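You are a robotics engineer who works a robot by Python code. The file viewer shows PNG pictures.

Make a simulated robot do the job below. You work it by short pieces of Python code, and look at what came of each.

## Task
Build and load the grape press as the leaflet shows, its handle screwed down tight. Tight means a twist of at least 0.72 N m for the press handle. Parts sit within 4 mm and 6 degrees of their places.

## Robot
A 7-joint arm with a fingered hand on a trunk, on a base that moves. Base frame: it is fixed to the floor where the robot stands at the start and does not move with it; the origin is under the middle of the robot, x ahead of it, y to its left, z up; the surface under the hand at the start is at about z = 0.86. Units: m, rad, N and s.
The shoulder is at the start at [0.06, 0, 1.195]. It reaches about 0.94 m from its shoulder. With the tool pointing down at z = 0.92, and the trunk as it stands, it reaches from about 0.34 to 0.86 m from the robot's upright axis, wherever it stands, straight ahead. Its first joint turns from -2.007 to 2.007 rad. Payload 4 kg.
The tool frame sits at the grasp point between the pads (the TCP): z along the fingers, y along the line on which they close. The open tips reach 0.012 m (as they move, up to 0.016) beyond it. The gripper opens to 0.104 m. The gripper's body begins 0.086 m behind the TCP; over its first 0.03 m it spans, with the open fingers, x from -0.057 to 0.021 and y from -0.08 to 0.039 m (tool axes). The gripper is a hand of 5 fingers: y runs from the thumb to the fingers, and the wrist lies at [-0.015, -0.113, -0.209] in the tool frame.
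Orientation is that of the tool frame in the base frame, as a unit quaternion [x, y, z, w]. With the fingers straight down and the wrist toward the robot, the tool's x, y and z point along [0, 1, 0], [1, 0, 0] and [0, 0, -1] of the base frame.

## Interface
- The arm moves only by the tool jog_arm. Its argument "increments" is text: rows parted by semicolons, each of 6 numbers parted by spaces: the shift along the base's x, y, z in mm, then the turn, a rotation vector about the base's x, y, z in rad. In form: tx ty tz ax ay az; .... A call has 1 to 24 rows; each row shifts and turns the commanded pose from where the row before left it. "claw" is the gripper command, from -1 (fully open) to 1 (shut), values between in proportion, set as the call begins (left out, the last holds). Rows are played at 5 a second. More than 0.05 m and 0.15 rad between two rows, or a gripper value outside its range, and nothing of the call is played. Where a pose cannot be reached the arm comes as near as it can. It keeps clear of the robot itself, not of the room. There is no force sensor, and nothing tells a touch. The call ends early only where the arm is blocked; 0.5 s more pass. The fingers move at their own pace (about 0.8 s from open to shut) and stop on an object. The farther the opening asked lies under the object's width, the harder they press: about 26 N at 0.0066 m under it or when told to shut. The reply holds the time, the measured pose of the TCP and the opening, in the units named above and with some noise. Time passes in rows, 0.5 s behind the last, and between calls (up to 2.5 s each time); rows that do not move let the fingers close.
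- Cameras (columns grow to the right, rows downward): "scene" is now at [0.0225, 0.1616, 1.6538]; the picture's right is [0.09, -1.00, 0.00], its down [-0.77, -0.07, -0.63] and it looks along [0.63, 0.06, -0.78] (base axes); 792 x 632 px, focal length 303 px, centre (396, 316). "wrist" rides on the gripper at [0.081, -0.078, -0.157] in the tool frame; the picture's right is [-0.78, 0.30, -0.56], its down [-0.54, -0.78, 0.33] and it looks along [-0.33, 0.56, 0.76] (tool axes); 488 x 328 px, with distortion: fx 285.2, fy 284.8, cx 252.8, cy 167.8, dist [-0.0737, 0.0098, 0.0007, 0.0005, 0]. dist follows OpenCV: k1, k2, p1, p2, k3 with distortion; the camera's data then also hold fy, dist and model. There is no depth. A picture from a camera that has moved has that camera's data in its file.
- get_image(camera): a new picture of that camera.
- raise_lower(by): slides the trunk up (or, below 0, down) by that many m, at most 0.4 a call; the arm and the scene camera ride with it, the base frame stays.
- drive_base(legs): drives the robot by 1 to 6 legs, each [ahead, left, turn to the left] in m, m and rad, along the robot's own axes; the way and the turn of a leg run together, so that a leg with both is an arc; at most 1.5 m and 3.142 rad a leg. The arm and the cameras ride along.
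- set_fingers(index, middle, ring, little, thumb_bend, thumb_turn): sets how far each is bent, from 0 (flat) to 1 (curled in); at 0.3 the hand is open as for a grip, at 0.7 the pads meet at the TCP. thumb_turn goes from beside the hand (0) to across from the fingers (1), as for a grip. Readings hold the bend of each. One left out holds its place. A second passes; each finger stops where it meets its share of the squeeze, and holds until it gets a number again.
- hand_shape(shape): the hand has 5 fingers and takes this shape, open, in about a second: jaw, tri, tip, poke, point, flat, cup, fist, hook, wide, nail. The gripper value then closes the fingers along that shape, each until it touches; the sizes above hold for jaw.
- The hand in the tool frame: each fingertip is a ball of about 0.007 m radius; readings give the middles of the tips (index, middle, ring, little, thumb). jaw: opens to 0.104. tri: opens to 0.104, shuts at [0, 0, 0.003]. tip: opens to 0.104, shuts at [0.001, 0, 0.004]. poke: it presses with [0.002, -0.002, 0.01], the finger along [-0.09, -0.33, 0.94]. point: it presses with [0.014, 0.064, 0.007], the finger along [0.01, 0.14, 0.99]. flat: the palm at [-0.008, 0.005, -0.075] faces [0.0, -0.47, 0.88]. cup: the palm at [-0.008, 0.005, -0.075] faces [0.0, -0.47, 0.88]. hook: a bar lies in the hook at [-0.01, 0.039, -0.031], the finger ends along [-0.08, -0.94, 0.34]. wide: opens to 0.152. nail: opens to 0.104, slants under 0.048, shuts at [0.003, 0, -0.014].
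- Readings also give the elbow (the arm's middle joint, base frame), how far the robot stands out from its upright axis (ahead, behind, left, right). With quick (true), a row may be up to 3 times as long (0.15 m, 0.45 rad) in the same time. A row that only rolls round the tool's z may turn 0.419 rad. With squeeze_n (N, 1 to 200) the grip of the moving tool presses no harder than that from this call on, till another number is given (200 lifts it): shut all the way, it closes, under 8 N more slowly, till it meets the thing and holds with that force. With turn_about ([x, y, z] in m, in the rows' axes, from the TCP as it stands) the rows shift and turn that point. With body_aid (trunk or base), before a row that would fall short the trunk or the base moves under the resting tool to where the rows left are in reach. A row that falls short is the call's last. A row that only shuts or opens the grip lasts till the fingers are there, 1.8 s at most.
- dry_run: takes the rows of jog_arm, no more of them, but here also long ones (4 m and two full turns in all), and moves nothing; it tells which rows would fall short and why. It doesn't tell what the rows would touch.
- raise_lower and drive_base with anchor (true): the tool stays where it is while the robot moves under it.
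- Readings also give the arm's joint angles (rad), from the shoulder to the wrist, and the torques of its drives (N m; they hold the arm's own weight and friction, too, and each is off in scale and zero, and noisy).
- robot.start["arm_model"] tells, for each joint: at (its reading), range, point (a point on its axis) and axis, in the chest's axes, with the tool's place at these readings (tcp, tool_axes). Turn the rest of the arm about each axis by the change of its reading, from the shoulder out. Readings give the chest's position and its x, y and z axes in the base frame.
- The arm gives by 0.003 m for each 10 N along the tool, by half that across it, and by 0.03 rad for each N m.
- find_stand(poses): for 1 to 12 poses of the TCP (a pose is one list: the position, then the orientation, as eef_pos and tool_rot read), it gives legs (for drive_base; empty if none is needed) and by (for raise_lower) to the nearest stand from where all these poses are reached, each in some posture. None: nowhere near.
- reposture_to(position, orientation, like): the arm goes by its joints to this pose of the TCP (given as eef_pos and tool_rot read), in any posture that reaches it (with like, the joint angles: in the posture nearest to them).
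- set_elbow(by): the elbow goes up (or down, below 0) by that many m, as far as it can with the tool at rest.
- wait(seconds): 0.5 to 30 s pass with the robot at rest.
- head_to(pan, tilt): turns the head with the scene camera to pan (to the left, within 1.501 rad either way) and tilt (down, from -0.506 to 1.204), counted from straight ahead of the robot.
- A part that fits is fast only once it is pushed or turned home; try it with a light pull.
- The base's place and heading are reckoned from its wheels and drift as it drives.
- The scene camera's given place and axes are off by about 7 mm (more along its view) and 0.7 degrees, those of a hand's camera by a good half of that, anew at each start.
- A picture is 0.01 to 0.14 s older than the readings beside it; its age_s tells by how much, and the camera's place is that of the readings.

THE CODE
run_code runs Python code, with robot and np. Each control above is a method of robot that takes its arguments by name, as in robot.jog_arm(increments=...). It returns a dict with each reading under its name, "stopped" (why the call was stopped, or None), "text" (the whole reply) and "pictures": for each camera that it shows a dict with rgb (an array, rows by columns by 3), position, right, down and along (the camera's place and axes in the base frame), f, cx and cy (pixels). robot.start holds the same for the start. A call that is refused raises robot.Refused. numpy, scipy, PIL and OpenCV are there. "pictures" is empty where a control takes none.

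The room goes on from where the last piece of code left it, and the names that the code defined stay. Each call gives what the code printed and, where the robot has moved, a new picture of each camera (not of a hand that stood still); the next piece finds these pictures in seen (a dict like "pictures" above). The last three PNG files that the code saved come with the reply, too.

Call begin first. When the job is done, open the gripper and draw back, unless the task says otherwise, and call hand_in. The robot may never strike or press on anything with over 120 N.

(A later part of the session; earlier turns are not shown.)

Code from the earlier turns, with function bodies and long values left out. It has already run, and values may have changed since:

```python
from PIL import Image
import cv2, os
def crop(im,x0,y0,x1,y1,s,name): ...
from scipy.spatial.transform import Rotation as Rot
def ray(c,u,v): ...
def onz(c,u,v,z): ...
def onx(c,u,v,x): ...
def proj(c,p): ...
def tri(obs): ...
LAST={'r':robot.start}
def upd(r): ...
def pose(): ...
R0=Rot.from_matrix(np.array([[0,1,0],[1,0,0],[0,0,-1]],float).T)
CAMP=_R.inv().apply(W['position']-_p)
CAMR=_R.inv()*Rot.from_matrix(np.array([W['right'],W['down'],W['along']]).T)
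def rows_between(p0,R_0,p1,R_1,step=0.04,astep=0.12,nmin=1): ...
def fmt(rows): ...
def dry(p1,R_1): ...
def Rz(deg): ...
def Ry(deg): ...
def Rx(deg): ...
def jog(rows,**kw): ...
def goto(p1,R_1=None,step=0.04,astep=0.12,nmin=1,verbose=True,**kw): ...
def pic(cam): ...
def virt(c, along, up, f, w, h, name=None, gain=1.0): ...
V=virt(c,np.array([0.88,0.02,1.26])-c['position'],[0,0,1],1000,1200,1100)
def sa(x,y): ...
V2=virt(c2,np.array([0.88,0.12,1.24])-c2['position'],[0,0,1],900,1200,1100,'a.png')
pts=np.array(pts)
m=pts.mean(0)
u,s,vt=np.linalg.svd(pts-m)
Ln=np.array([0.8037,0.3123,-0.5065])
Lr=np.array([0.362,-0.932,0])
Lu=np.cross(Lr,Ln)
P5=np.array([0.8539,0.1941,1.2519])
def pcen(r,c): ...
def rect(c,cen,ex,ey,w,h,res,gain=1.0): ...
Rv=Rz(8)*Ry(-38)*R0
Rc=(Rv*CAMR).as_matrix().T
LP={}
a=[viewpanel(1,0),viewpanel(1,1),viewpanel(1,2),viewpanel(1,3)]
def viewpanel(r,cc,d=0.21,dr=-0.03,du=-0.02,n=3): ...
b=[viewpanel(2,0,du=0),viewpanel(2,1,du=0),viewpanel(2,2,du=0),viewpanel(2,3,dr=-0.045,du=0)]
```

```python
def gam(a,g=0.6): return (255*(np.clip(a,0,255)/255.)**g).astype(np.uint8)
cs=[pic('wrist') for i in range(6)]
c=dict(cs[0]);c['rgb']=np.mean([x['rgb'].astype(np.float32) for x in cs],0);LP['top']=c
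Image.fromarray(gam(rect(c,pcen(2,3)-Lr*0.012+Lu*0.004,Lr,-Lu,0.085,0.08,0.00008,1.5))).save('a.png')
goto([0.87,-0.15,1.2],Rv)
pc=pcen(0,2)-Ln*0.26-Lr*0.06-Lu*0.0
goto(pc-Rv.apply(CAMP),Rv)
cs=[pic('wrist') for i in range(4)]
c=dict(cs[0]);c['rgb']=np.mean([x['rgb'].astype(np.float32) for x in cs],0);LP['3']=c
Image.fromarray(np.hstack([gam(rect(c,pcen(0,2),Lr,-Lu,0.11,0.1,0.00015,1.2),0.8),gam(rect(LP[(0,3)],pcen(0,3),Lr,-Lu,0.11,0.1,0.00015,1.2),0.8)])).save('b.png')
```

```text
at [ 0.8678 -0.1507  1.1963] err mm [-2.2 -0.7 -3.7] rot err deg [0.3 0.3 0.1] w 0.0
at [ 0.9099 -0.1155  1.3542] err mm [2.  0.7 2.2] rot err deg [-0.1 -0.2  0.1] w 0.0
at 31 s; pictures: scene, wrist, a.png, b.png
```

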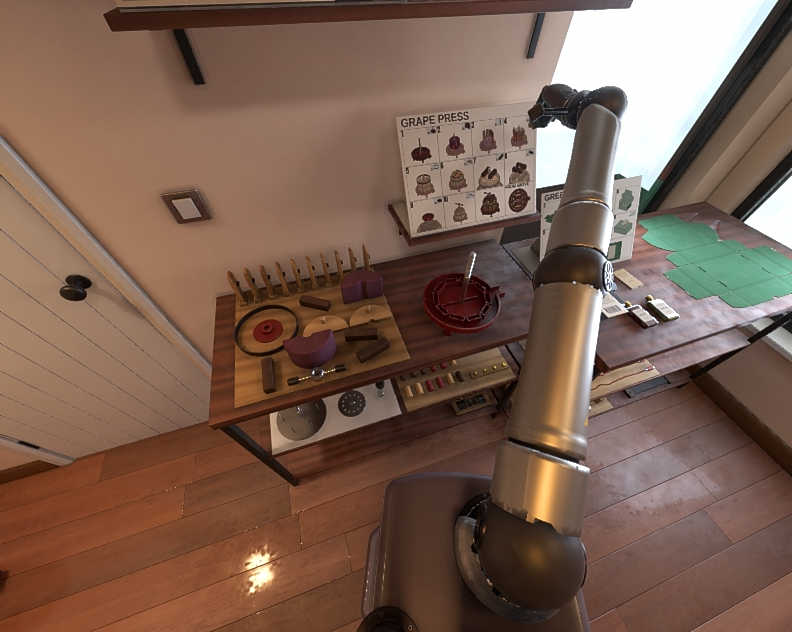

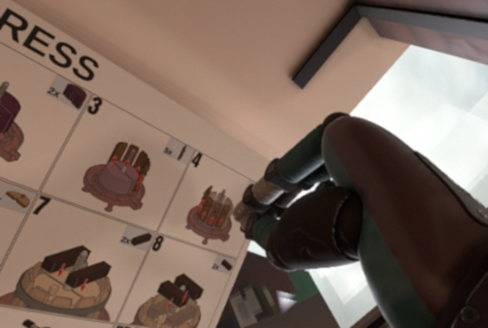

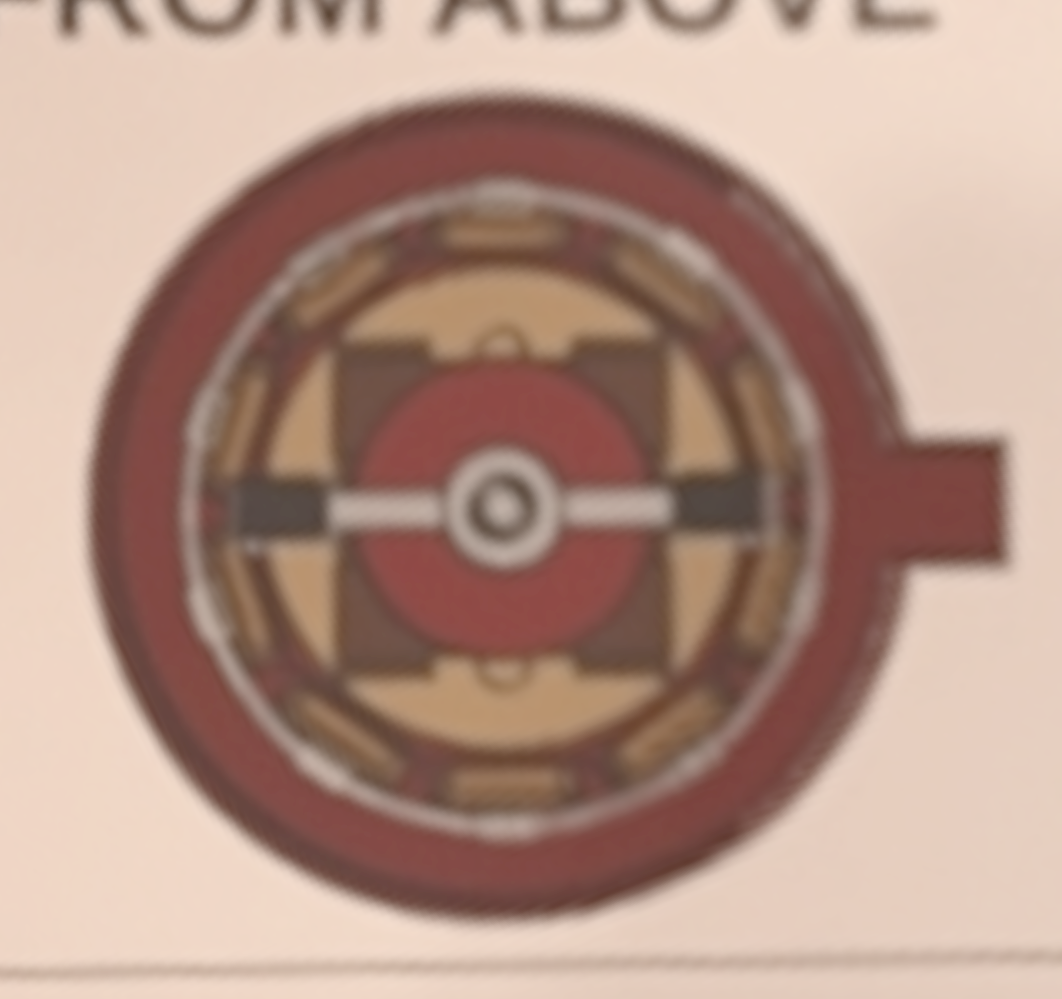

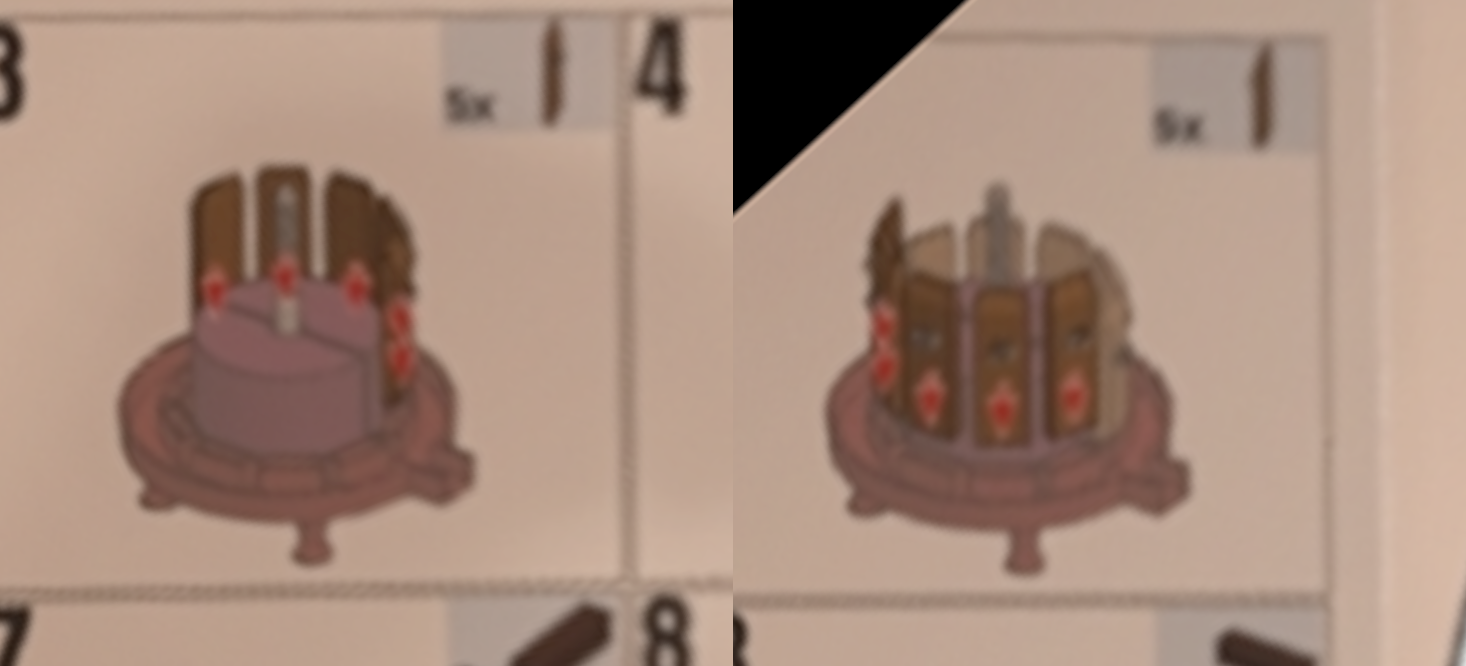

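```python
goto([0.7,-0.05,1.33],Rv)
goto([0.5,0.0,1.28],R0,claw=-1)
rs=[upd(robot.wait(seconds=0.5)) for i in range(12)]
E=np.array([r['eef_pos'] for r in rs]);print(E.mean(0),E.std(0))
Q=np.array([(Rot.from_quat(r['tool_rot'])*R0.inv()).as_rotvec() for r in rs]);print(Q.mean(0),Q.std(0))
J=np.array([r['joint angles'] for r in rs]);print(J.mean(0),J.std(0))
T=np.array([r['joint torques'] for r in rs]);print(T.mean(0),T.std(0))
B=np.array([r['robot x, y, heading'] for r in rs]);print(B.mean(0),B.std(0))
B=np.array([r['chest position'] for r in rs]);print(B.mean(0),B.std(0))
B=np.array([r['gripper_width'] for r in rs]);print(B.mean(0),B.std(0))
gs=[robot.get_image(camera='wrist') for i in range(8)]
print(gs[0].keys())
B=np.array([g['pictures']['wrist']['position'] for g in gs]);print(B.mean(0),B.std(0))
B=np.array([g['pictures']['wrist']['along'] for g in gs]);print(B.mean(0),B.std(0))
print(gs[0]['text'])
print([g.get('time') for g in gs])
```

```text
at [ 0.698  -0.0505  1.3293] err mm [-2.  -0.5 -0.7] rot err deg [ 0.2  0.  -0.2] w 0.0
at [0.4998 0.0017 1.2806] err mm [-0.2  1.7  0.6] rot err deg [ 0.1 -0.2 -0.2] w 0.0968
[0.5    0.0016 1.2806] [0. 0. 0.]
[ 0.0014 -0.0014 -0.0028] [0. 0. 0.]
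[-0.63  -0.073 -0.635  1.785 -0.047  0.768  0.009] [0. 0. 0. 0. 0. 0. 0.]
[-0.3908 -4.0833  1.1008 -8.425   0.0725 -1.1467 -0.1008] [0.1216 0.1338 0.1468 0.1155 0.022  0.0143 0.0138]
[ 0.001  -0.0018  0.002 ] [0. 0. 0.]
[0.0009 0.0016 1.1944] [0. 0. 0.]
0.0968 0.0
dict_keys(['stopped', 'text', 'taken', 'pictures'])
[0.4231 0.0835 1.4384] [0. 0. 0.]
[ 0.5556 -0.3355 -0.7607] [0. 0. 0.]
taken
[None, None, None, None, None, None, None, None]
at 45 s; pictures: scene, wrist
```

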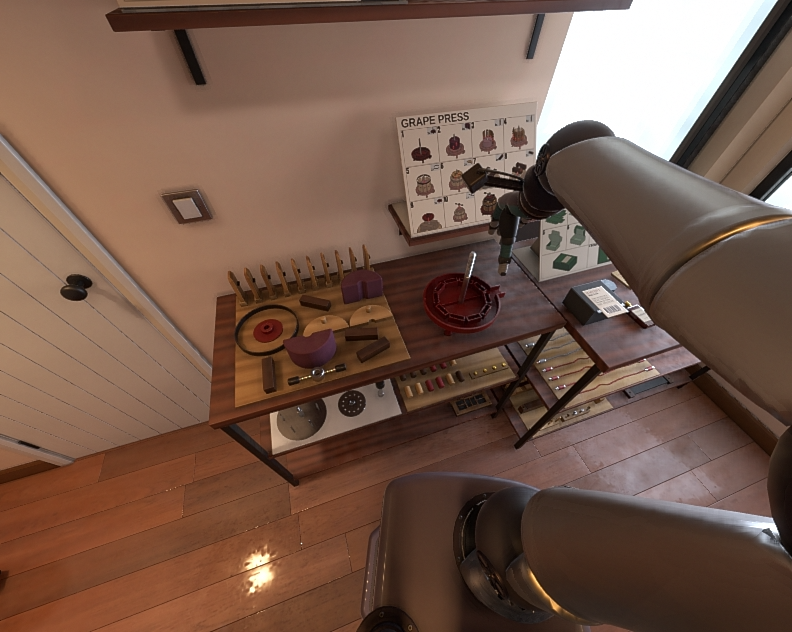

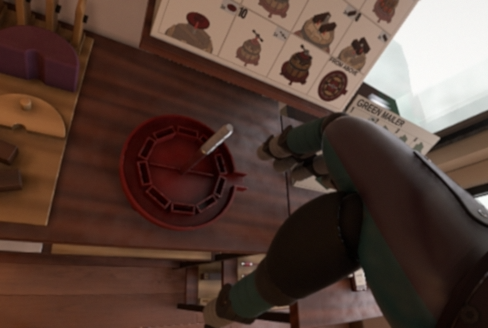

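```python
S=seen['scene']
a=onz(S,209,425,0.86);b=onz(S,566,322,0.86)
print(a,b,np.degrees(np.arctan2((b-a)[0],-(b-a)[1])))
r=upd(robot.drive_base(legs=[[0,0,np.radians(23.3)],[0.15,0.0,0]]))
print(r['text'])
r=upd(robot.head_to(pan=0.0,tilt=0.95))
```

```text
[0.2542 0.6732 0.86  ] [ 0.6935 -0.3424  0.86  ] 23.391667469154047
time: 50.0
eef_pos: [0.5969, 0.259, 1.2793]
tool_rot: [0.552, 0.834, 0.001, -0.001]
gripper_width: 0.0968
shape: jaw
bend: [0.31, 0.3, 0.3, 0.31, 0.33, 0.97]
fingertips: [[0.0065, 0.0578, 0.0026], [-0.0114, 0.0589, 0.0046], [-0.0273, 0.0599, 0.0004], [-0.0428, 0.0555, -0.018], [0.0, -0.059, 0.0031]]
joint angles: [-0.63, -0.072, -0.635, 1.785, -0.047, 0.768, 0.009]
joint torques: [-0.11, -4.37, 1.07, -8.57, -0.05, -1.1, -0.1]
elbow: [0.1841, 0.0602, 1.5426]
trunk travel left (down, up): [-0.775, 0.215]
robot x, y, heading: [0.1392, 0.0569, 0.407]
stands out: [0.576, 0.276, 0.276, 0.276]
chest position: [0.1407, 0.0598, 1.1953]
chest axes: [[0.9187, 0.3949, -0.0011], [-0.3949, 0.9187, -0.0006], [0.0008, 0.001, 1.0]]
head pan, tilt: [0.094, 0.887]
at 51 s; pictures: scene, wrist
```

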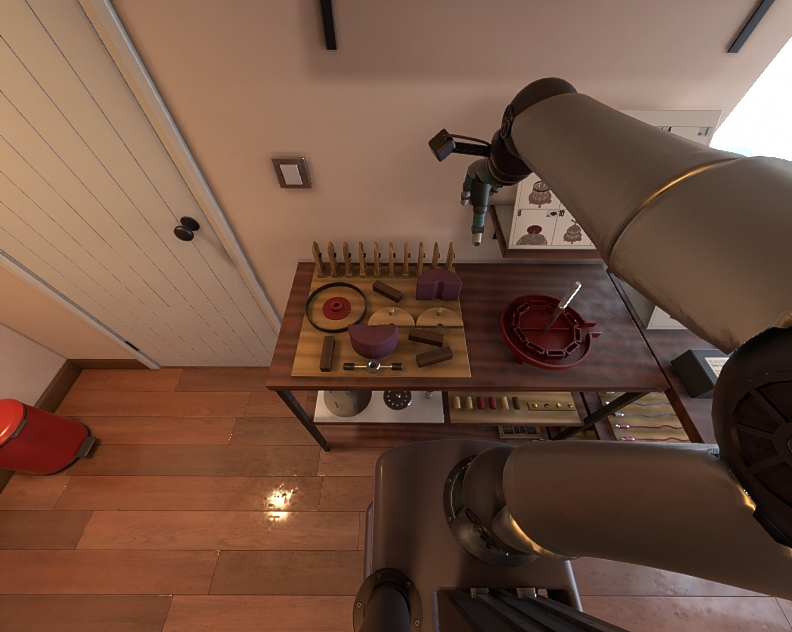

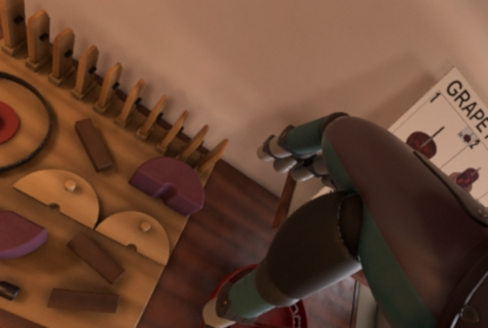

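```python
WO=np.array([0.1392,0.0569,0.0]);WR=Rot.from_rotvec([0,0,0.407])
def pose():
    r=LAST['r']; return WR.inv().apply(np.array(r['eef_pos'],float)-WO),WR.inv()*Rot.from_quat(r['tool_rot'])
def camW(c):
    c=dict(c);c['position']=WR.inv().apply(np.array(c['position'])-WO)
    for k in('right','down','along'): c[k]=WR.inv().apply(np.array(c[k]))
    return c
def fmt(rows):
    out=[]
    for r in rows:
        r=np.r_[WR.apply(np.array(r[:3],float)),WR.apply(np.array(r[3:],float))]
        out.append(' '.join(f'{x:.3f}' if i<3 else f'{x:.6f}' for i,x in enumerate(r)))
    return '; '.join(out)
CMD={'p':pose()[0],'R':pose()[1]}
HIST=[]
def resync():
    CMD['p'],CMD['R']=pose()
def jog(rows,**kw):
    r=None
    for i in range(0,len(rows),24):
        ch=rows[i:i+24]
        r=upd(robot.jog_arm(increments=fmt(ch),**kw))
        for w in ch:
            CMD['p']=CMD['p']+np.array(w[:3])/1000; CMD['R']=Rot.from_rotvec(w[3:])*CMD['R']
        p,R=pose()
        e=p-CMD['p'];er=(R*CMD['R'].inv()).as_rotvec()
        HIST.append(np.r_[e,er])
        if r['stopped'] or np.linalg.norm(e)>0.02 or np.linalg.norm(er)>0.08:
            print('STOPPED:',r['stopped'],'err',e,er,r['text'].split('\n')[0]); resync(); raise RuntimeError('move fell short')
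    return r
def report(tag=''):
    p,R=pose();r=LAST['r']
    print(tag,'cmd',CMD['p'],'err mm',np.round((p-CMD['p'])*1000,1),'deg',np.round(np.degrees((R*CMD['R'].inv()).as_rotvec()),1),'w',r['gripper_width'],'q',np.round(r['joint angles'],2))
def goto(p1,R_1=None,step=0.04,astep=0.12,nmin=1,verbose=True,**kw):
    if R_1 is None: R_1=CMD['R']
    r=jog(rows_between(CMD['p'],CMD['R'],np.array(p1,float),R_1,step,astep,nmin),**kw)
    if verbose: report()
    return r
def dry(p1,R_1):
    r=robot.dry_run(increments=fmt(rows_between(CMD['p'],CMD['R'],np.array(p1,float),R_1,0.08,0.25)))
    return r['text']
def pic(cam='wrist',n=1):
    cs=[robot.get_image(camera=cam)['pictures'][cam] for i in range(n)]
    c=camW(cs[0])
    if n>1: c['rgb']=np.mean([x['rgb'].astype(np.float32) for x in cs],0).round().astype(np.uint8)
    c['cmd']=(CMD['p'].copy(),CMD['R']);c['meas']=pose();c['q']=np.array(LAST['r']['joint angles'])
    return c
S=pic('scene',3)
for n,(u,v) in dict(tl=(299,263),bl=(266,387),br=(667,390),board_bl=(292,376),board_br=(470,377),board_tl=(314,270),handle=(373,366),ring=(336,307)).items():
    print(n,onz(S,u,v,0.86))
crop(S['rgb'],280,230,620,400,4,'a.png')
print(CMD['p'],CMD['R'].as_matrix())
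```

```text
tl [0.8206 0.511  0.86  ]
bl [0.3439 0.5123 0.86  ]
br [ 0.3365 -0.5813  0.86  ]
board_bl [0.3764 0.4477 0.86  ]
board_br [ 0.3739 -0.0503  0.86  ]
board_tl [0.7854 0.4507 0.86  ]
handle [0.4074 0.2223 0.86  ]
ring [0.6191 0.3526 0.86  ]
[0.5001 0.0043 1.2798] [[ 0.0056  1.      0.0006]
 [ 1.     -0.0056  0.0028]
 [ 0.0028  0.0006 -1.    ]]
at 54 s; pictures: a.png
```

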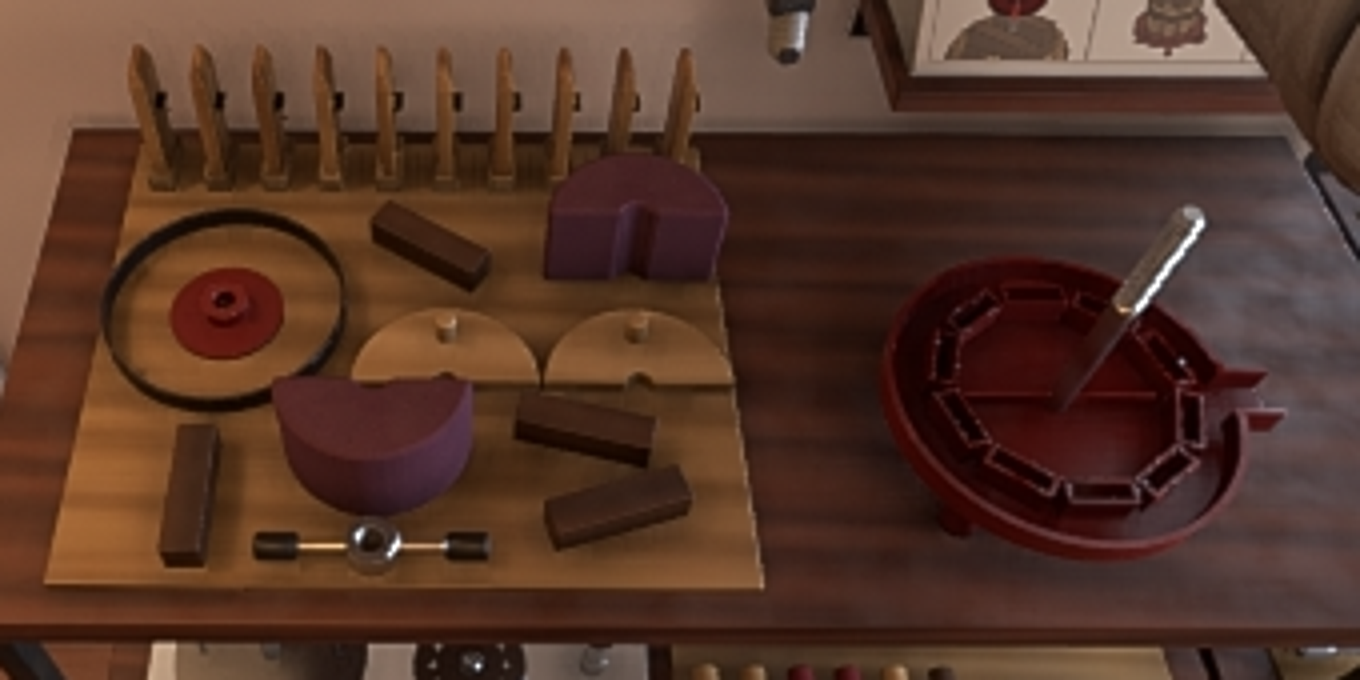

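```python
def lookpose(target,campos,px=(150,150),yaw=0):
    d=np.array([(px[0]-252.8)/285,(px[1]-167.8)/285,1]);d/=np.linalg.norm(d)
    Rb=Rz(yaw)*R0
    d0=(Rb*CAMR).apply(d);d1=np.array(target,float)-campos;d1/=np.linalg.norm(d1)
    ax=np.cross(d0,d1);s=np.linalg.norm(ax);R=Rot.from_rotvec(ax/s*np.arctan2(s,d0@d1))*Rb
    return np.array(campos)-R.apply(CAMP),R
def ortho(c,cen,z,w,h,res,name=None,g=0.7,grid=0.02,gain=1.0):
    # top-down: image up = +x, image right = -y ; cen=(x,y)
    cen3=np.array([cen[0],cen[1],z])
    a=gam(rect(c,cen3,np.array([0,-1.,0]),np.array([-1.,0,0]),w,h,res,gain),g)
    a=np.ascontiguousarray(a)
    if grid:
        for x in np.arange(np.ceil((cen[0]-h/2)/grid)*grid,cen[0]+h/2,grid):
            v=int(round((cen[0]+h/2-x)/res)); cv2.line(a,(0,v),(8,v),(255,255,0),1);cv2.putText(a,f'{x:.2f}',(10,v+4),0,0.4,(255,255,0),1)
        for y in np.arange(np.ceil((cen[1]-w/2)/grid)*grid,cen[1]+w/2,grid):
            u=int(round((cen[1]+w/2-y)/res)); cv2.line(a,(u,0),(u,8),(255,255,0),1);cv2.putText(a,f'{y:.2f}',(u-14,20),0,0.35,(255,255,0),1)
    if name: Image.fromarray(a).save(name)
    return a
def big(c,name,s=2.5,g=0.7,box=None):
    im=c['rgb']
    if box: im=im[box[1]:box[3],box[0]:box[2]]
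    a=gam(cv2.resize(im,None,fx=s,fy=s,interpolation=cv2.INTER_CUBIC),g)
    if name: Image.fromarray(a).save(name)
    return a
VIEWS={}
for n,t,cp,yaw in [('p1',[0.5,-0.28,0.9],[0.46,-0.22,1.30],0)]:
    p,R=lookpose(t,cp,px=(150,170),yaw=yaw);print(p,R.as_matrix()[:,2],dry(p,R))
    goto([0.5,-0.15,1.25],R0)
    goto(p,R);VIEWS[n]=pic('wrist',3)
big(VIEWS['p1'],'a.png');
```

```text
[ 0.4781 -0.3175  1.133 ] [-0.324  -0.0683 -0.9436] every row is in reach
fingertips at the last pose, as now bent (base frame): [[0.754, -0.023, 1.11], [0.76, -0.038, 1.11], [0.768, -0.052, 1.115], [0.775, -0.065, 1.136], [0.651, -0.064, 1.149]]
 cmd [ 0.5  -0.15  1.25] err mm [ 4.  -3.8  1.1] deg [ 0.1 -0.1 -0.2] w 0.0968 q [-0.34  0.13 -0.89  1.73  0.56  0.83 -0.8 ]
 cmd [ 0.4781 -0.3175  1.133 ] err mm [-0.5 -2.7 -1. ] deg [0.  0.  0.1] w 0.0968 q [ 0.14  0.64 -0.84  1.47  0.74  1.02 -1.12]
at 60 s; pictures: scene, wrist, a.png
```

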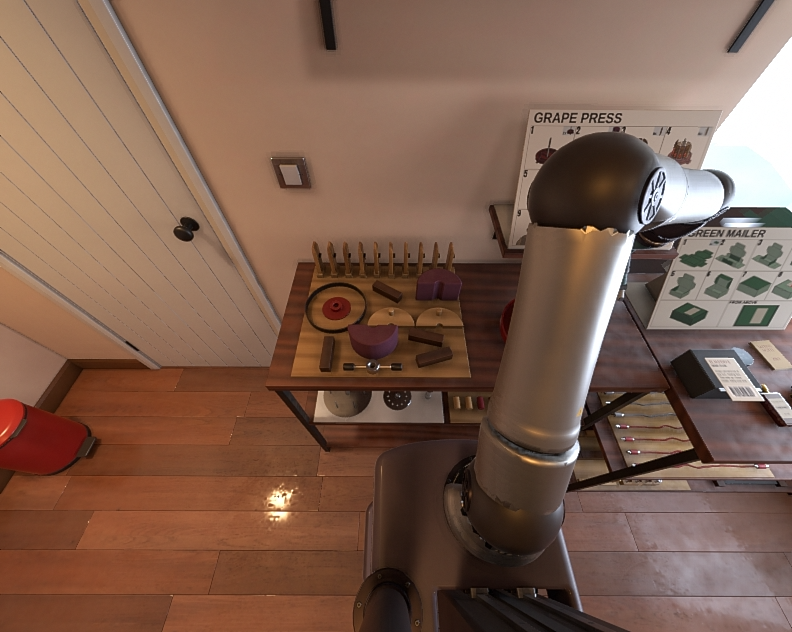

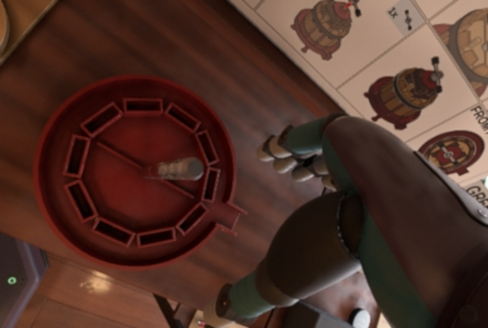

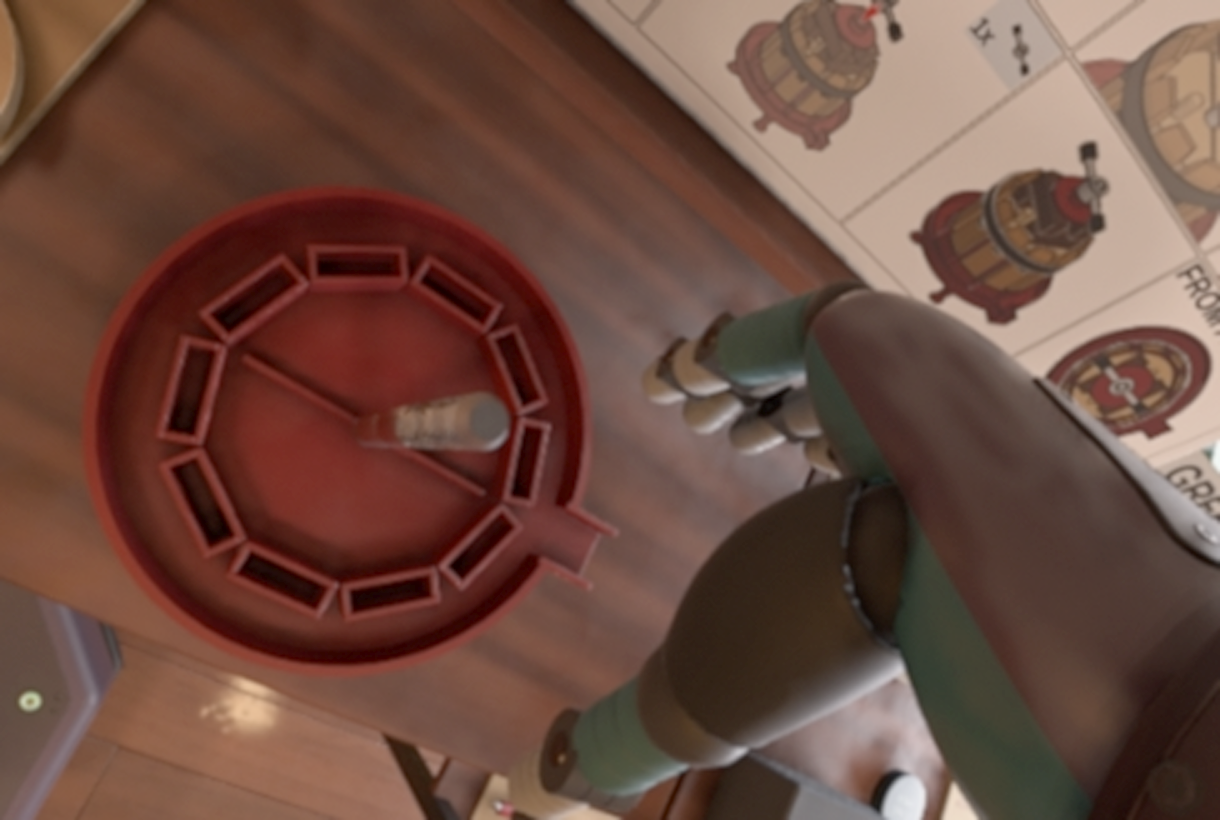

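```python
plan=[('p2',[0.5,-0.28,0.92],[0.36,-0.16,1.30],(150,150),0),
('p3',[0.5,-0.28,0.92],[0.34,-0.30,1.32],(150,150),35),
('p4',[0.5,-0.28,0.92],[0.38,-0.38,1.33],(150,150),70),
('p5',[0.5,-0.28,0.92],[0.48,-0.40,1.36],(150,150),100),
('p6',[0.5,-0.28,0.92],[0.46,-0.12,1.32],(150,150),-30),
('p7',[0.5,-0.28,0.92],[0.54,-0.12,1.34],(150,150),-60)]
for n,t,cp,px,yaw in plan:
    p,R=lookpose(t,cp,px=px,yaw=yaw);print(n,p,R.as_matrix()[:,2],'wrist',p+R.apply([-0.015,-0.113,-0.209]),dry(p,R).split('\n')[0])
```

```text
p2 [ 0.4042 -0.2851  1.1582] [-0.1432 -0.2232 -0.9642] wrist [ 0.3213 -0.237   1.3761] every row is in reach
p3 [ 0.4407 -0.361   1.1655] [-0.0467 -0.19   -0.9807] wrist [ 0.3613 -0.3901  1.3881] every row is in reach
p4 [ 0.4967 -0.3763  1.1748] [ 0.065  -0.2056 -0.9765] wrist [ 0.4493 -0.4403  1.3992] every row is in reach
p5 [ 0.5656 -0.3482  1.1936] [ 0.0925 -0.2175 -0.9717] wrist [ 0.5754 -0.4096  1.4234] every row is in reach
p6 [ 0.427  -0.2435  1.1738] [-0.2889 -0.0751 -0.9544] wrist [ 0.3919 -0.1705  1.3976] every row is in reach
p7 [ 0.4525 -0.2091  1.1913] [-0.2743  0.0903 -0.9574] wrist [ 0.4548 -0.1313  1.4163] every row is in reach
at 63 s; pictures: scene, wrist
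```

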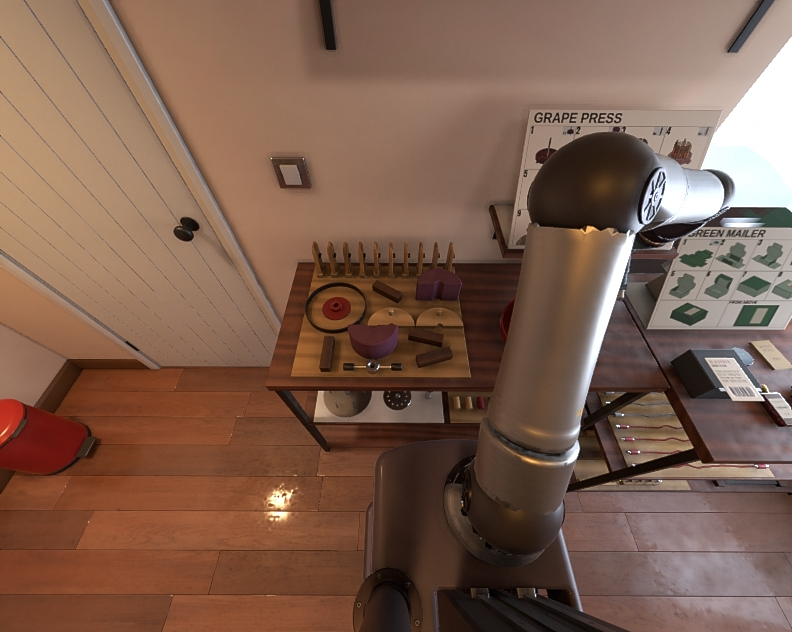

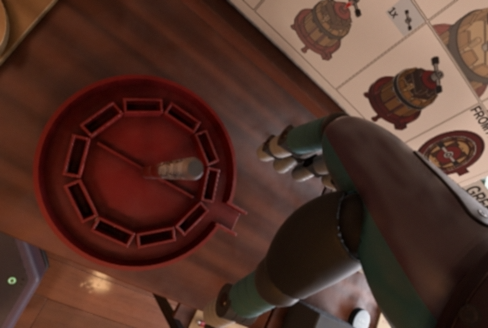

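```python
goto(CMD['p']+[0,0,0.04])
def settle(s=0.5):
    return upd(robot.wait(seconds=s))
for n,t,cp,px,yaw in plan:
    p,R=lookpose(t,cp,px=px,yaw=yaw)
    goto(p,R);settle();VIEWS[n]=pic('wrist',3)
Image.fromarray(np.vstack([np.hstack([big(VIEWS[a],None,1.5),big(VIEWS[b],None,1.5)]) for a,b in [('p2','p3'),('p4','p5'),('p6','p7')]])).save('a.png')
```

```text
cmd [ 0.4781 -0.3175  1.173 ] err mm [ 0.4 -2.4  0.4] deg [-0.1  0.1  0. ] w 0.0968 q [ 0.12  0.6  -0.89  1.4   0.7   1.11 -1.07]
 cmd [ 0.4042 -0.2851  1.1582] err mm [ 1.3 -1.3 -1.5] deg [0.1 0.3 0.1] w 0.0968 q [-0.12  0.22 -0.97  1.93  0.62  0.6  -1.18]
 cmd [ 0.4407 -0.361   1.1655] err mm [ 2.6 -2.  -2.1] deg [0.  0.2 0.1] w 0.0968 q [ 0.46  0.58 -0.69  1.42  0.92  1.27 -1.92]
 cmd [ 0.4967 -0.3763  1.1748] err mm [ 2.2 -1.8 -2.7] deg [ 0.2 -0.1  0.1] w 0.0968 q [ 0.6   0.82 -0.54  0.94  0.86  1.65 -2.24]
 cmd [ 0.5656 -0.3482  1.1936] err mm [-3.  -2.6 -1.3] deg [ 0.  -0.1 -2.3] w 0.0968 q [ 0.66  1.09 -0.15  0.3   0.5   2.   -2.29]
 cmd [ 0.427  -0.2435  1.1738] err mm [-2.4 -1.4 -1.2] deg [-0.8 -0.1 -2.4] w 0.0968 q [-0.28  0.22 -0.86  1.85 -0.18  0.71  0.19]
 cmd [ 0.4525 -0.2091  1.1913] err mm [-2.1 -2.4 -2. ] deg [-0.8  0.4 -2.1] w 0.0968 q [-0.43  0.38 -0.96  1.67 -0.18  1.03  0.74]
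at 89 s; pictures: scene, wrist, a.png
```

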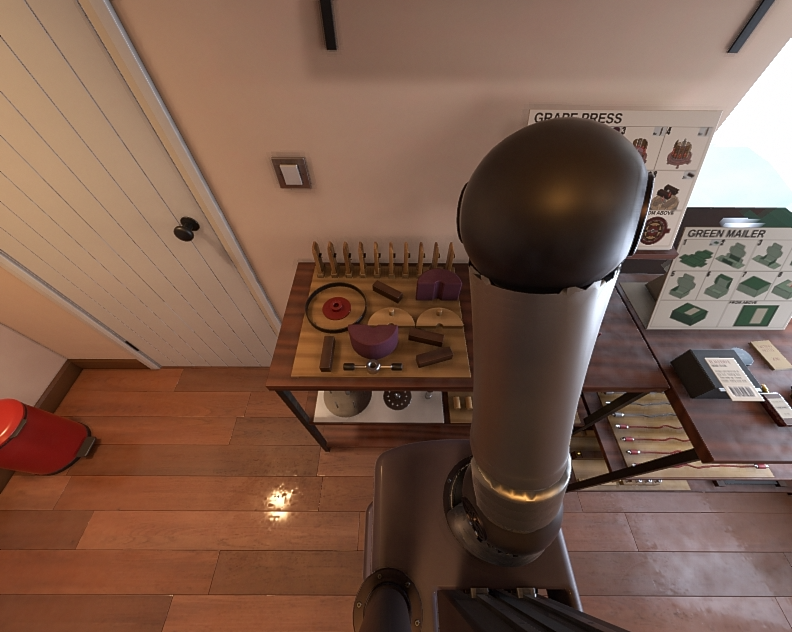

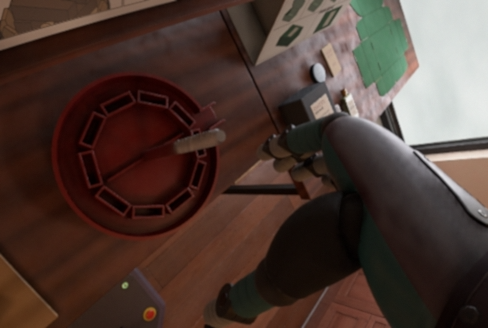

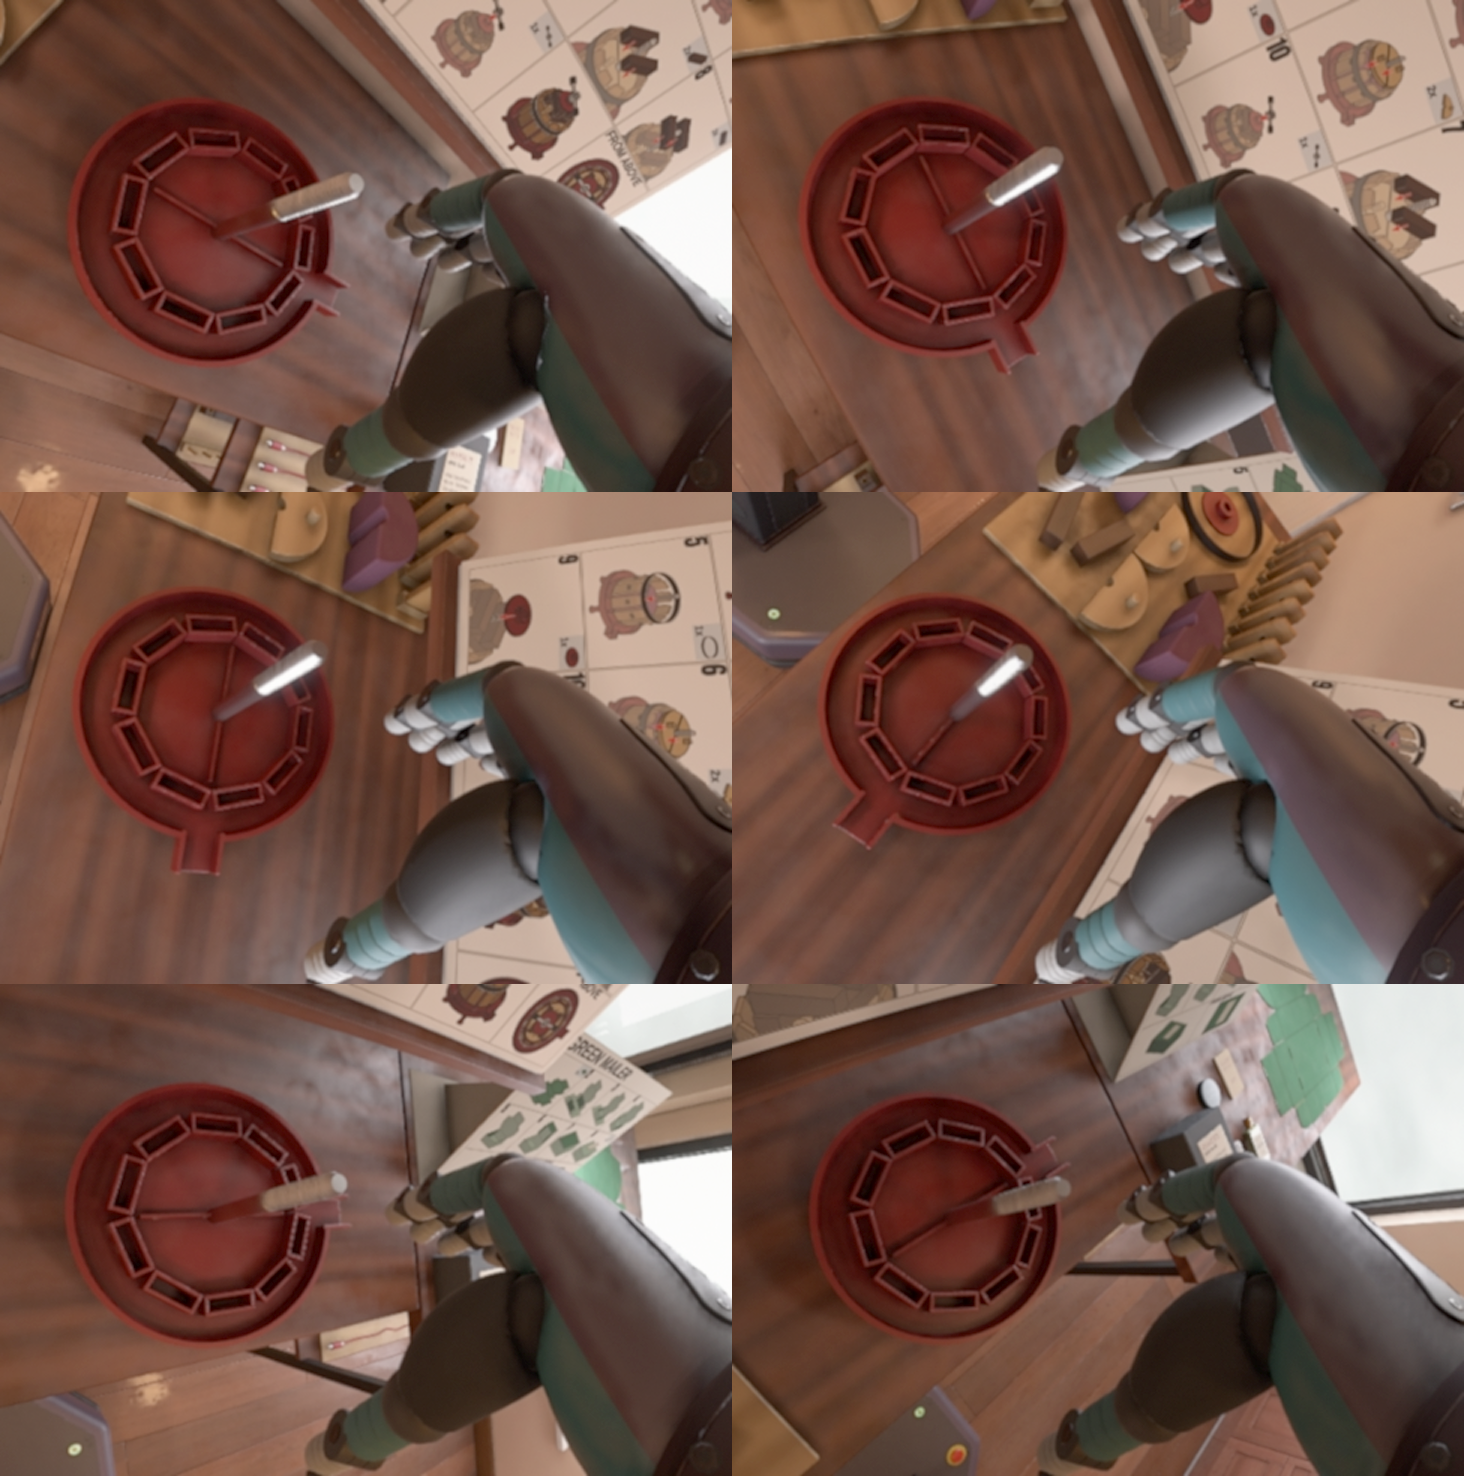

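```python
import scipy.optimize as so, scipy.ndimage as ndi
def m15(x,y,i): # mosaic -> px
    ox=(i%2)*732;oy=(i//2)*492
    return ((x-ox+0.5)/1.5-0.5,(y-oy+0.5)/1.5-0.5)
names=['p2','p3','p4','p5','p6','p7']
tops=[(355,182),(1052,154),(315,648),(1021,652),(338,1184),(1064,1188)]
print('rod top',tri([(VIEWS[n],*m15(*t,i)) for i,(n,t) in enumerate(zip(names,tops))]+[(VIEWS['p1'],489/2.5,419/2.5)]))
# rib left end
ribs=[(157,189),(921,156),(231,650),None,(143,1214),(893,1256)]
print('rib end +y',tri([(VIEWS[n],*m15(*t,i)) for i,(n,t) in enumerate(zip(names,ribs)) if t]+[(VIEWS['p1'],245/2.5,357/2.5)]))
ribs=[(280,265),(984,288),(212,785),(917,763),None,None]
print('rib end -y',tri([(VIEWS[n],*m15(*t,i)) for i,(n,t) in enumerate(zip(names,ribs)) if t]+[(VIEWS['p1'],485/2.5,493/2.5)]))
ortho(VIEWS['p1'],(0.51,-0.28),0.915,0.3,0.3,0.0003,'a.png');
print(LAST['r']['text'])
```

```text
rod top (array([ 0.4917, -0.2755,  1.1124]), [array([-2. ,  0.7]), array([0.4, 1.5]), array([ 1.4, -0.6]), array([1.3, 0.1]), array([ 0.9, -0.4]), array([-0.3,  0.3]), array([0.3, 1.6])])
rib end +y (array([ 0.4934, -0.2108,  0.9214]), [array([-2. , -0.5]), array([-0.5,  0.9]), array([-0.7, -2.4]), array([-0.1, -0. ]), array([ 0.8, -2.5]), array([1.9, 0.1])])
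rib end -y (array([ 0.4934, -0.3457,  0.9231]), [array([ 0.5, -1.4]), array([ 0.7, -0.1]), array([-1.9, -2.2]), array([-2.8,  0.6]), array([ 0.7, -1.6])])
time: 88.6
eef_pos: [0.6366, 0.041, 1.1892]
tool_rot: [0.916, 0.374, -0.141, -0.041]
gripper_width: 0.0968
shape: jaw
bend: [0.31, 0.3, 0.3, 0.31, 0.33, 0.97]
fingertips: [[0.0065, 0.0578, 0.0026], [-0.0114, 0.0589, 0.0046], [-0.0273, 0.0599, 0.0004], [-0.0428, 0.0555, -0.018], [0.0, -0.059, 0.0031]]
joint angles: [-0.428, 0.38, -0.956, 1.669, -0.176, 1.033, 0.744]
joint torques: [-0.44, -7.47, -2.46, -6.82, -0.52, -0.47, -0.13]
elbow: [0.2829, 0.1771, 1.5184]
trunk travel left (down, up): [-0.775, 0.215]
robot x, y, heading: [0.1394, 0.057, 0.407]
stands out: [0.51, 0.276, 0.276, 0.294]
chest position: [0.1399, 0.0609, 1.1954]
chest axes: [[0.9187, 0.3949, -0.0012], [-0.3949, 0.9187, -0.0004], [0.0009, 0.0009, 1.0]]
head pan, tilt: [0.002, 0.949]
at 89 s; pictures: a.png
```

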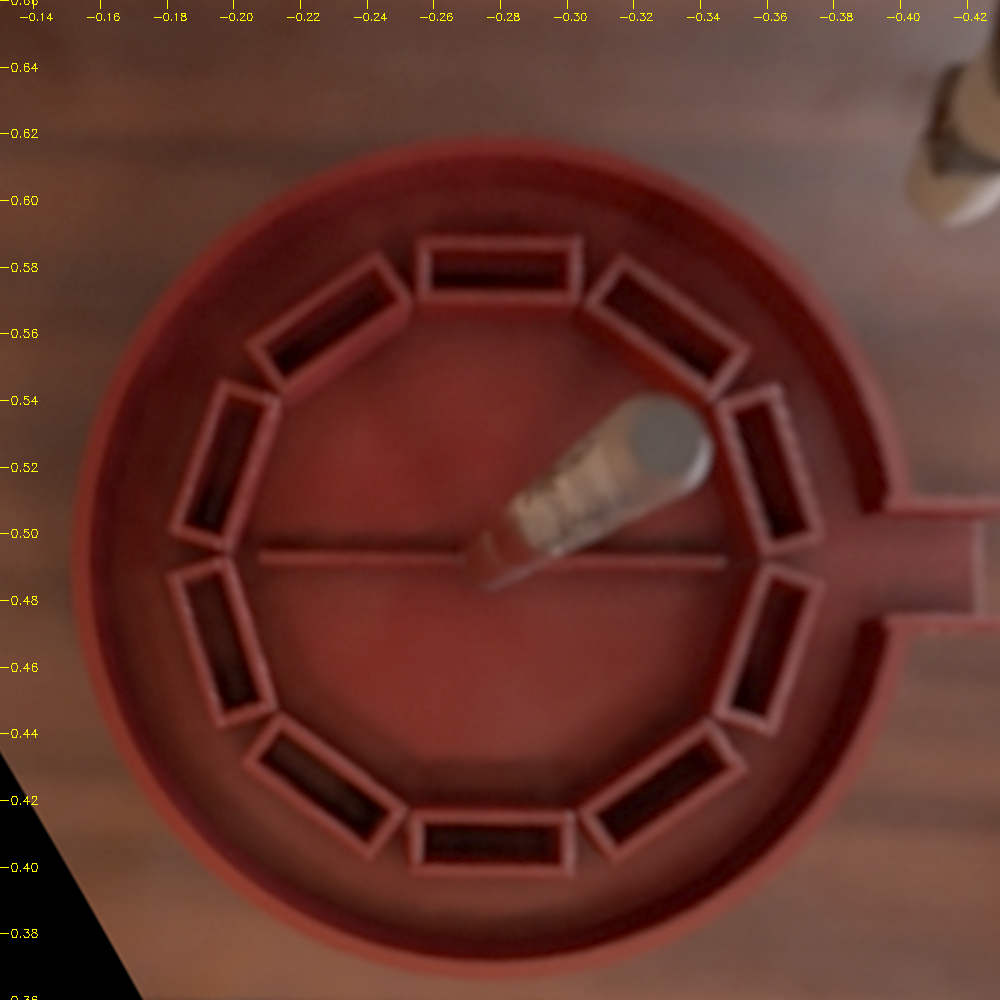

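```python
def camR(c): return Rot.from_matrix(np.array([c['right'],c['down'],c['along']]).T)
for n,c in VIEWS.items():
    p,R=c['meas'];pc,Rc_=c['cmd']
    print(n,'meas',R.inv().apply(c['position']-p),np.degrees((CAMR.inv()*R.inv()*camR(c)).as_rotvec()).round(2),' cmd',Rc_.inv().apply(c['position']-pc),np.degrees((CAMR.inv()*Rc_.inv()*camR(c)).as_rotvec()).round(2))
```

```text
p1 meas [ 0.0819 -0.0779 -0.1576] [-0.15 -0.14  0.15]  cmd [ 0.0792 -0.078  -0.1562] [-0.12 -0.17  0.11]
p2 meas [ 0.0807 -0.0784 -0.1579] [0.08 0.16 0.08]  cmd [ 0.0788 -0.0759 -0.1576] [-0.05 -0.32 -0.05]
p3 meas [ 0.0824 -0.0782 -0.1573] [-0.1  -0.09  0.12]  cmd [ 0.0794 -0.0759 -0.155 ] [-0.11 -0.29  0.07]
p4 meas [ 0.0808 -0.0767 -0.1573] [-0.05 -0.14  0.06]  cmd [ 0.0785 -0.0778 -0.1539] [ 0.2  -0.    0.06]
p5 meas [ 0.0828 -0.0783 -0.1588] [-0.03 -0.14  0.13]  cmd [ 0.0881 -0.0764 -0.1579] [-1.27  0.24  1.99]
p6 meas [ 0.0813 -0.0782 -0.1559] [-0.02 -0.22  0.2 ]  cmd [ 0.0825 -0.0748 -0.1536] [-1.5   0.67  2.02]
p7 meas [ 0.0816 -0.0785 -0.1574] [-0.02 -0.21  0.12]  cmd [ 0.083  -0.0737 -0.1545] [-1.26  0.82  1.78]
at 89 s; pictures: none, as the robot has not moved
```

```python
def corr(c,he,dv=None):
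    # he: camera-frame translation(3), rotation(3); dv: world-frame per-view
    Rc=camR(c);c2=dict(c)
    pos=c['position']+Rc.apply(he[:3]);R2=Rc*Rot.from_rotvec(he[3:])
    if dv is not None:
        pos=pos+dv[:3];R2=Rot.from_rotvec(dv[3:])*R2
    M=R2.as_matrix();c2['position']=pos;c2['right']=M[:,0];c2['down']=M[:,1];c2['along']=M[:,2]
    return c2
def slotpts(m):
    cx,cy,z,yaw,r,a,b=m;Ps=[];Ts=[]
    for k in range(10):
        th=yaw+k*np.pi/5;er=np.array([np.cos(th),np.sin(th),0]);et=np.array([-np.sin(th),np.cos(th),0]);c0=np.array([cx,cy,z])+r*er
        for s in np.linspace(-0.7,0.7,5):
            for sg in(-1,1): Ps.append(c0+s*a*et+sg*b*er);Ts.append(et)
        for sg in(-1,1):
            for s in(-0.25,0.25): Ps.append(c0+sg*a*et+s*b*er);Ts.append(er)
    return np.array(Ps),np.array(Ts)
def ridge_meas(c,Ps,Ts,rng=2.0,thr=1.0):
    g=c['rgb'].astype(np.float32);g=np.log(g[...,0]*0.5+g[...,1]*0.5+g[...,2]*0.3+8)
    g=ndi.gaussian_filter(g,0.6)
    uv=proj(c,Ps);t=proj(c,Ps+Ts*0.001)-uv;t/=np.linalg.norm(t,axis=1)[:,None];nn=np.stack([-t[:,1],t[:,0]],1)
    ss=np.arange(-rng-1.5,rng+1.51,0.25)
    prof=0
    for o in(-1,0,1):
        q=uv[:,None,:]+ss[None,:,None]*nn[:,None,:]+o*t[:,None,:]
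        prof=prof+ndi.map_coordinates(g,[q[...,1],q[...,0]],order=3,mode='nearest')/3
    rd=np.minimum(prof[:,6:-6]-prof[:,:-12],prof[:,6:-6]-prof[:,12:])*0+ (2*prof[:,6:-6]-prof[:,:-12]-prof[:,12:])
    i=rd.argmax(1);ok=(i>0)&(i<rd.shape[1]-1)&(rd.max(1)>0.1*thr)
    s=ss[6:-6][i]
    return uv+s[:,None]*nn,nn,ok,rd.max(1)
def fit_press(views,m0,he0,dv0=None,rngs=(3,2,1.5,1.5),sp=0.0007,sr=0.002,fix_he=False):
    n=len(views);x=np.r_[m0,he0,np.zeros(6*n) if dv0 is None else dv0.ravel()]
    for rng in rngs:
        Ps,Ts=slotpts(x[:7]);ms=[ridge_meas(corr(v,x[7:13],x[13+6*i:19+6*i]),Ps,Ts,rng) for i,v in enumerate(views)]
        def res(x,split=False):
            Ps,Ts=slotpts(x[:7]);out=[]
            for i,v in enumerate(views):
                uv=proj(corr(v,x[7:13],x[13+6*i:19+6*i]),Ps);q,nn,ok,w=ms[i]
                e=((uv-q)*nn).sum(1)[ok]/0.5
                out.append(e/np.sqrt(np.sqrt(1+e*e)))
            if split: return out
            dv=x[13:].reshape(n,6)
            out+= [(dv[:,:3]/sp).ravel(),(dv[:,3:]/sr).ravel(),(x[7:10]-(he0[:3] if fix_he else 0))/(1e-5 if fix_he else 0.004),(x[10:13]-(he0[3:] if fix_he else 0))/(1e-5 if fix_he else 0.007)]
            return np.concatenate(out)
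        x=so.least_squares(res,x,x_scale=0.001).x
    print('rms px',[round(float(np.sqrt(np.mean(e**2))*0.5),2) for e in res(x,True)],[len(e) for e in res(x,True)])
    return x[:7],x[7:13],x[13:].reshape(n,6)
vs=[VIEWS[f'p{i}'] for i in range(1,8)]
m,he,dv=fit_press(vs,np.array([0.4925,-0.2785,0.928,0,0.083,0.0222,0.0078]),np.zeros(6),rngs=(3,3,2,2,1.5,1.5))
print(m,'\nhe',he,'\n',dv*1000)
def draw(c,Ps,s=3,box=None,g=0.7,col=(0,255,0),im=None):
    a=big(c,None,s,g,box) if im is None else im
    a=np.ascontiguousarray(a)
    uv=proj(c,Ps)
    if box: uv=uv-np.array(box[:2])
    for u,v in (uv+0.5)*s-0.5:
        if np.isfinite(u) and abs(u)<1e4 and abs(v)<1e4: cv2.circle(a,(int(round(u)),int(round(v))),1,col,-1)
    return a
Ps,_=slotpts(m)
ims=[draw(corr(v,he,dv[i]),Ps,2,(20,50,260,280)) for i,v in enumerate(vs)]
Image.fromarray(np.vstack([np.hstack(ims[:3]),np.hstack(ims[3:6])])).save('a.png')
```

```text
rms px [0.24, 0.19, 0.18, 0.18, 0.18, 0.17, 0.14] [140, 135, 133, 133, 134, 133, 134]
[ 0.4934 -0.2763  0.9367 -0.0112  0.0819  0.0215  0.0074] 
he [ 0.001  -0.0011 -0.0028  0.0024  0.0012  0.0006] 
 [[-0.0955 -0.3352  0.3329 -1.5337 -0.208  -0.3577]
 [ 0.271   0.3557 -0.4636  2.5318  0.1474 -0.8747]
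 [-0.057  -0.115  -0.0729 -0.3156 -0.3739  0.241 ]
 [-0.5339 -0.1791  0.4469  0.1727  0.2863  0.0727]
 [ 0.3031  0.2819 -0.9565 -0.6786 -0.9446  0.0014]
 [ 0.1318 -0.0029  0.6658 -0.7993 -0.6737  1.1019]
 [-0.0191 -0.006   0.0475  0.2823 -0.1208  0.3712]]
at 89 s; pictures: a.png
```

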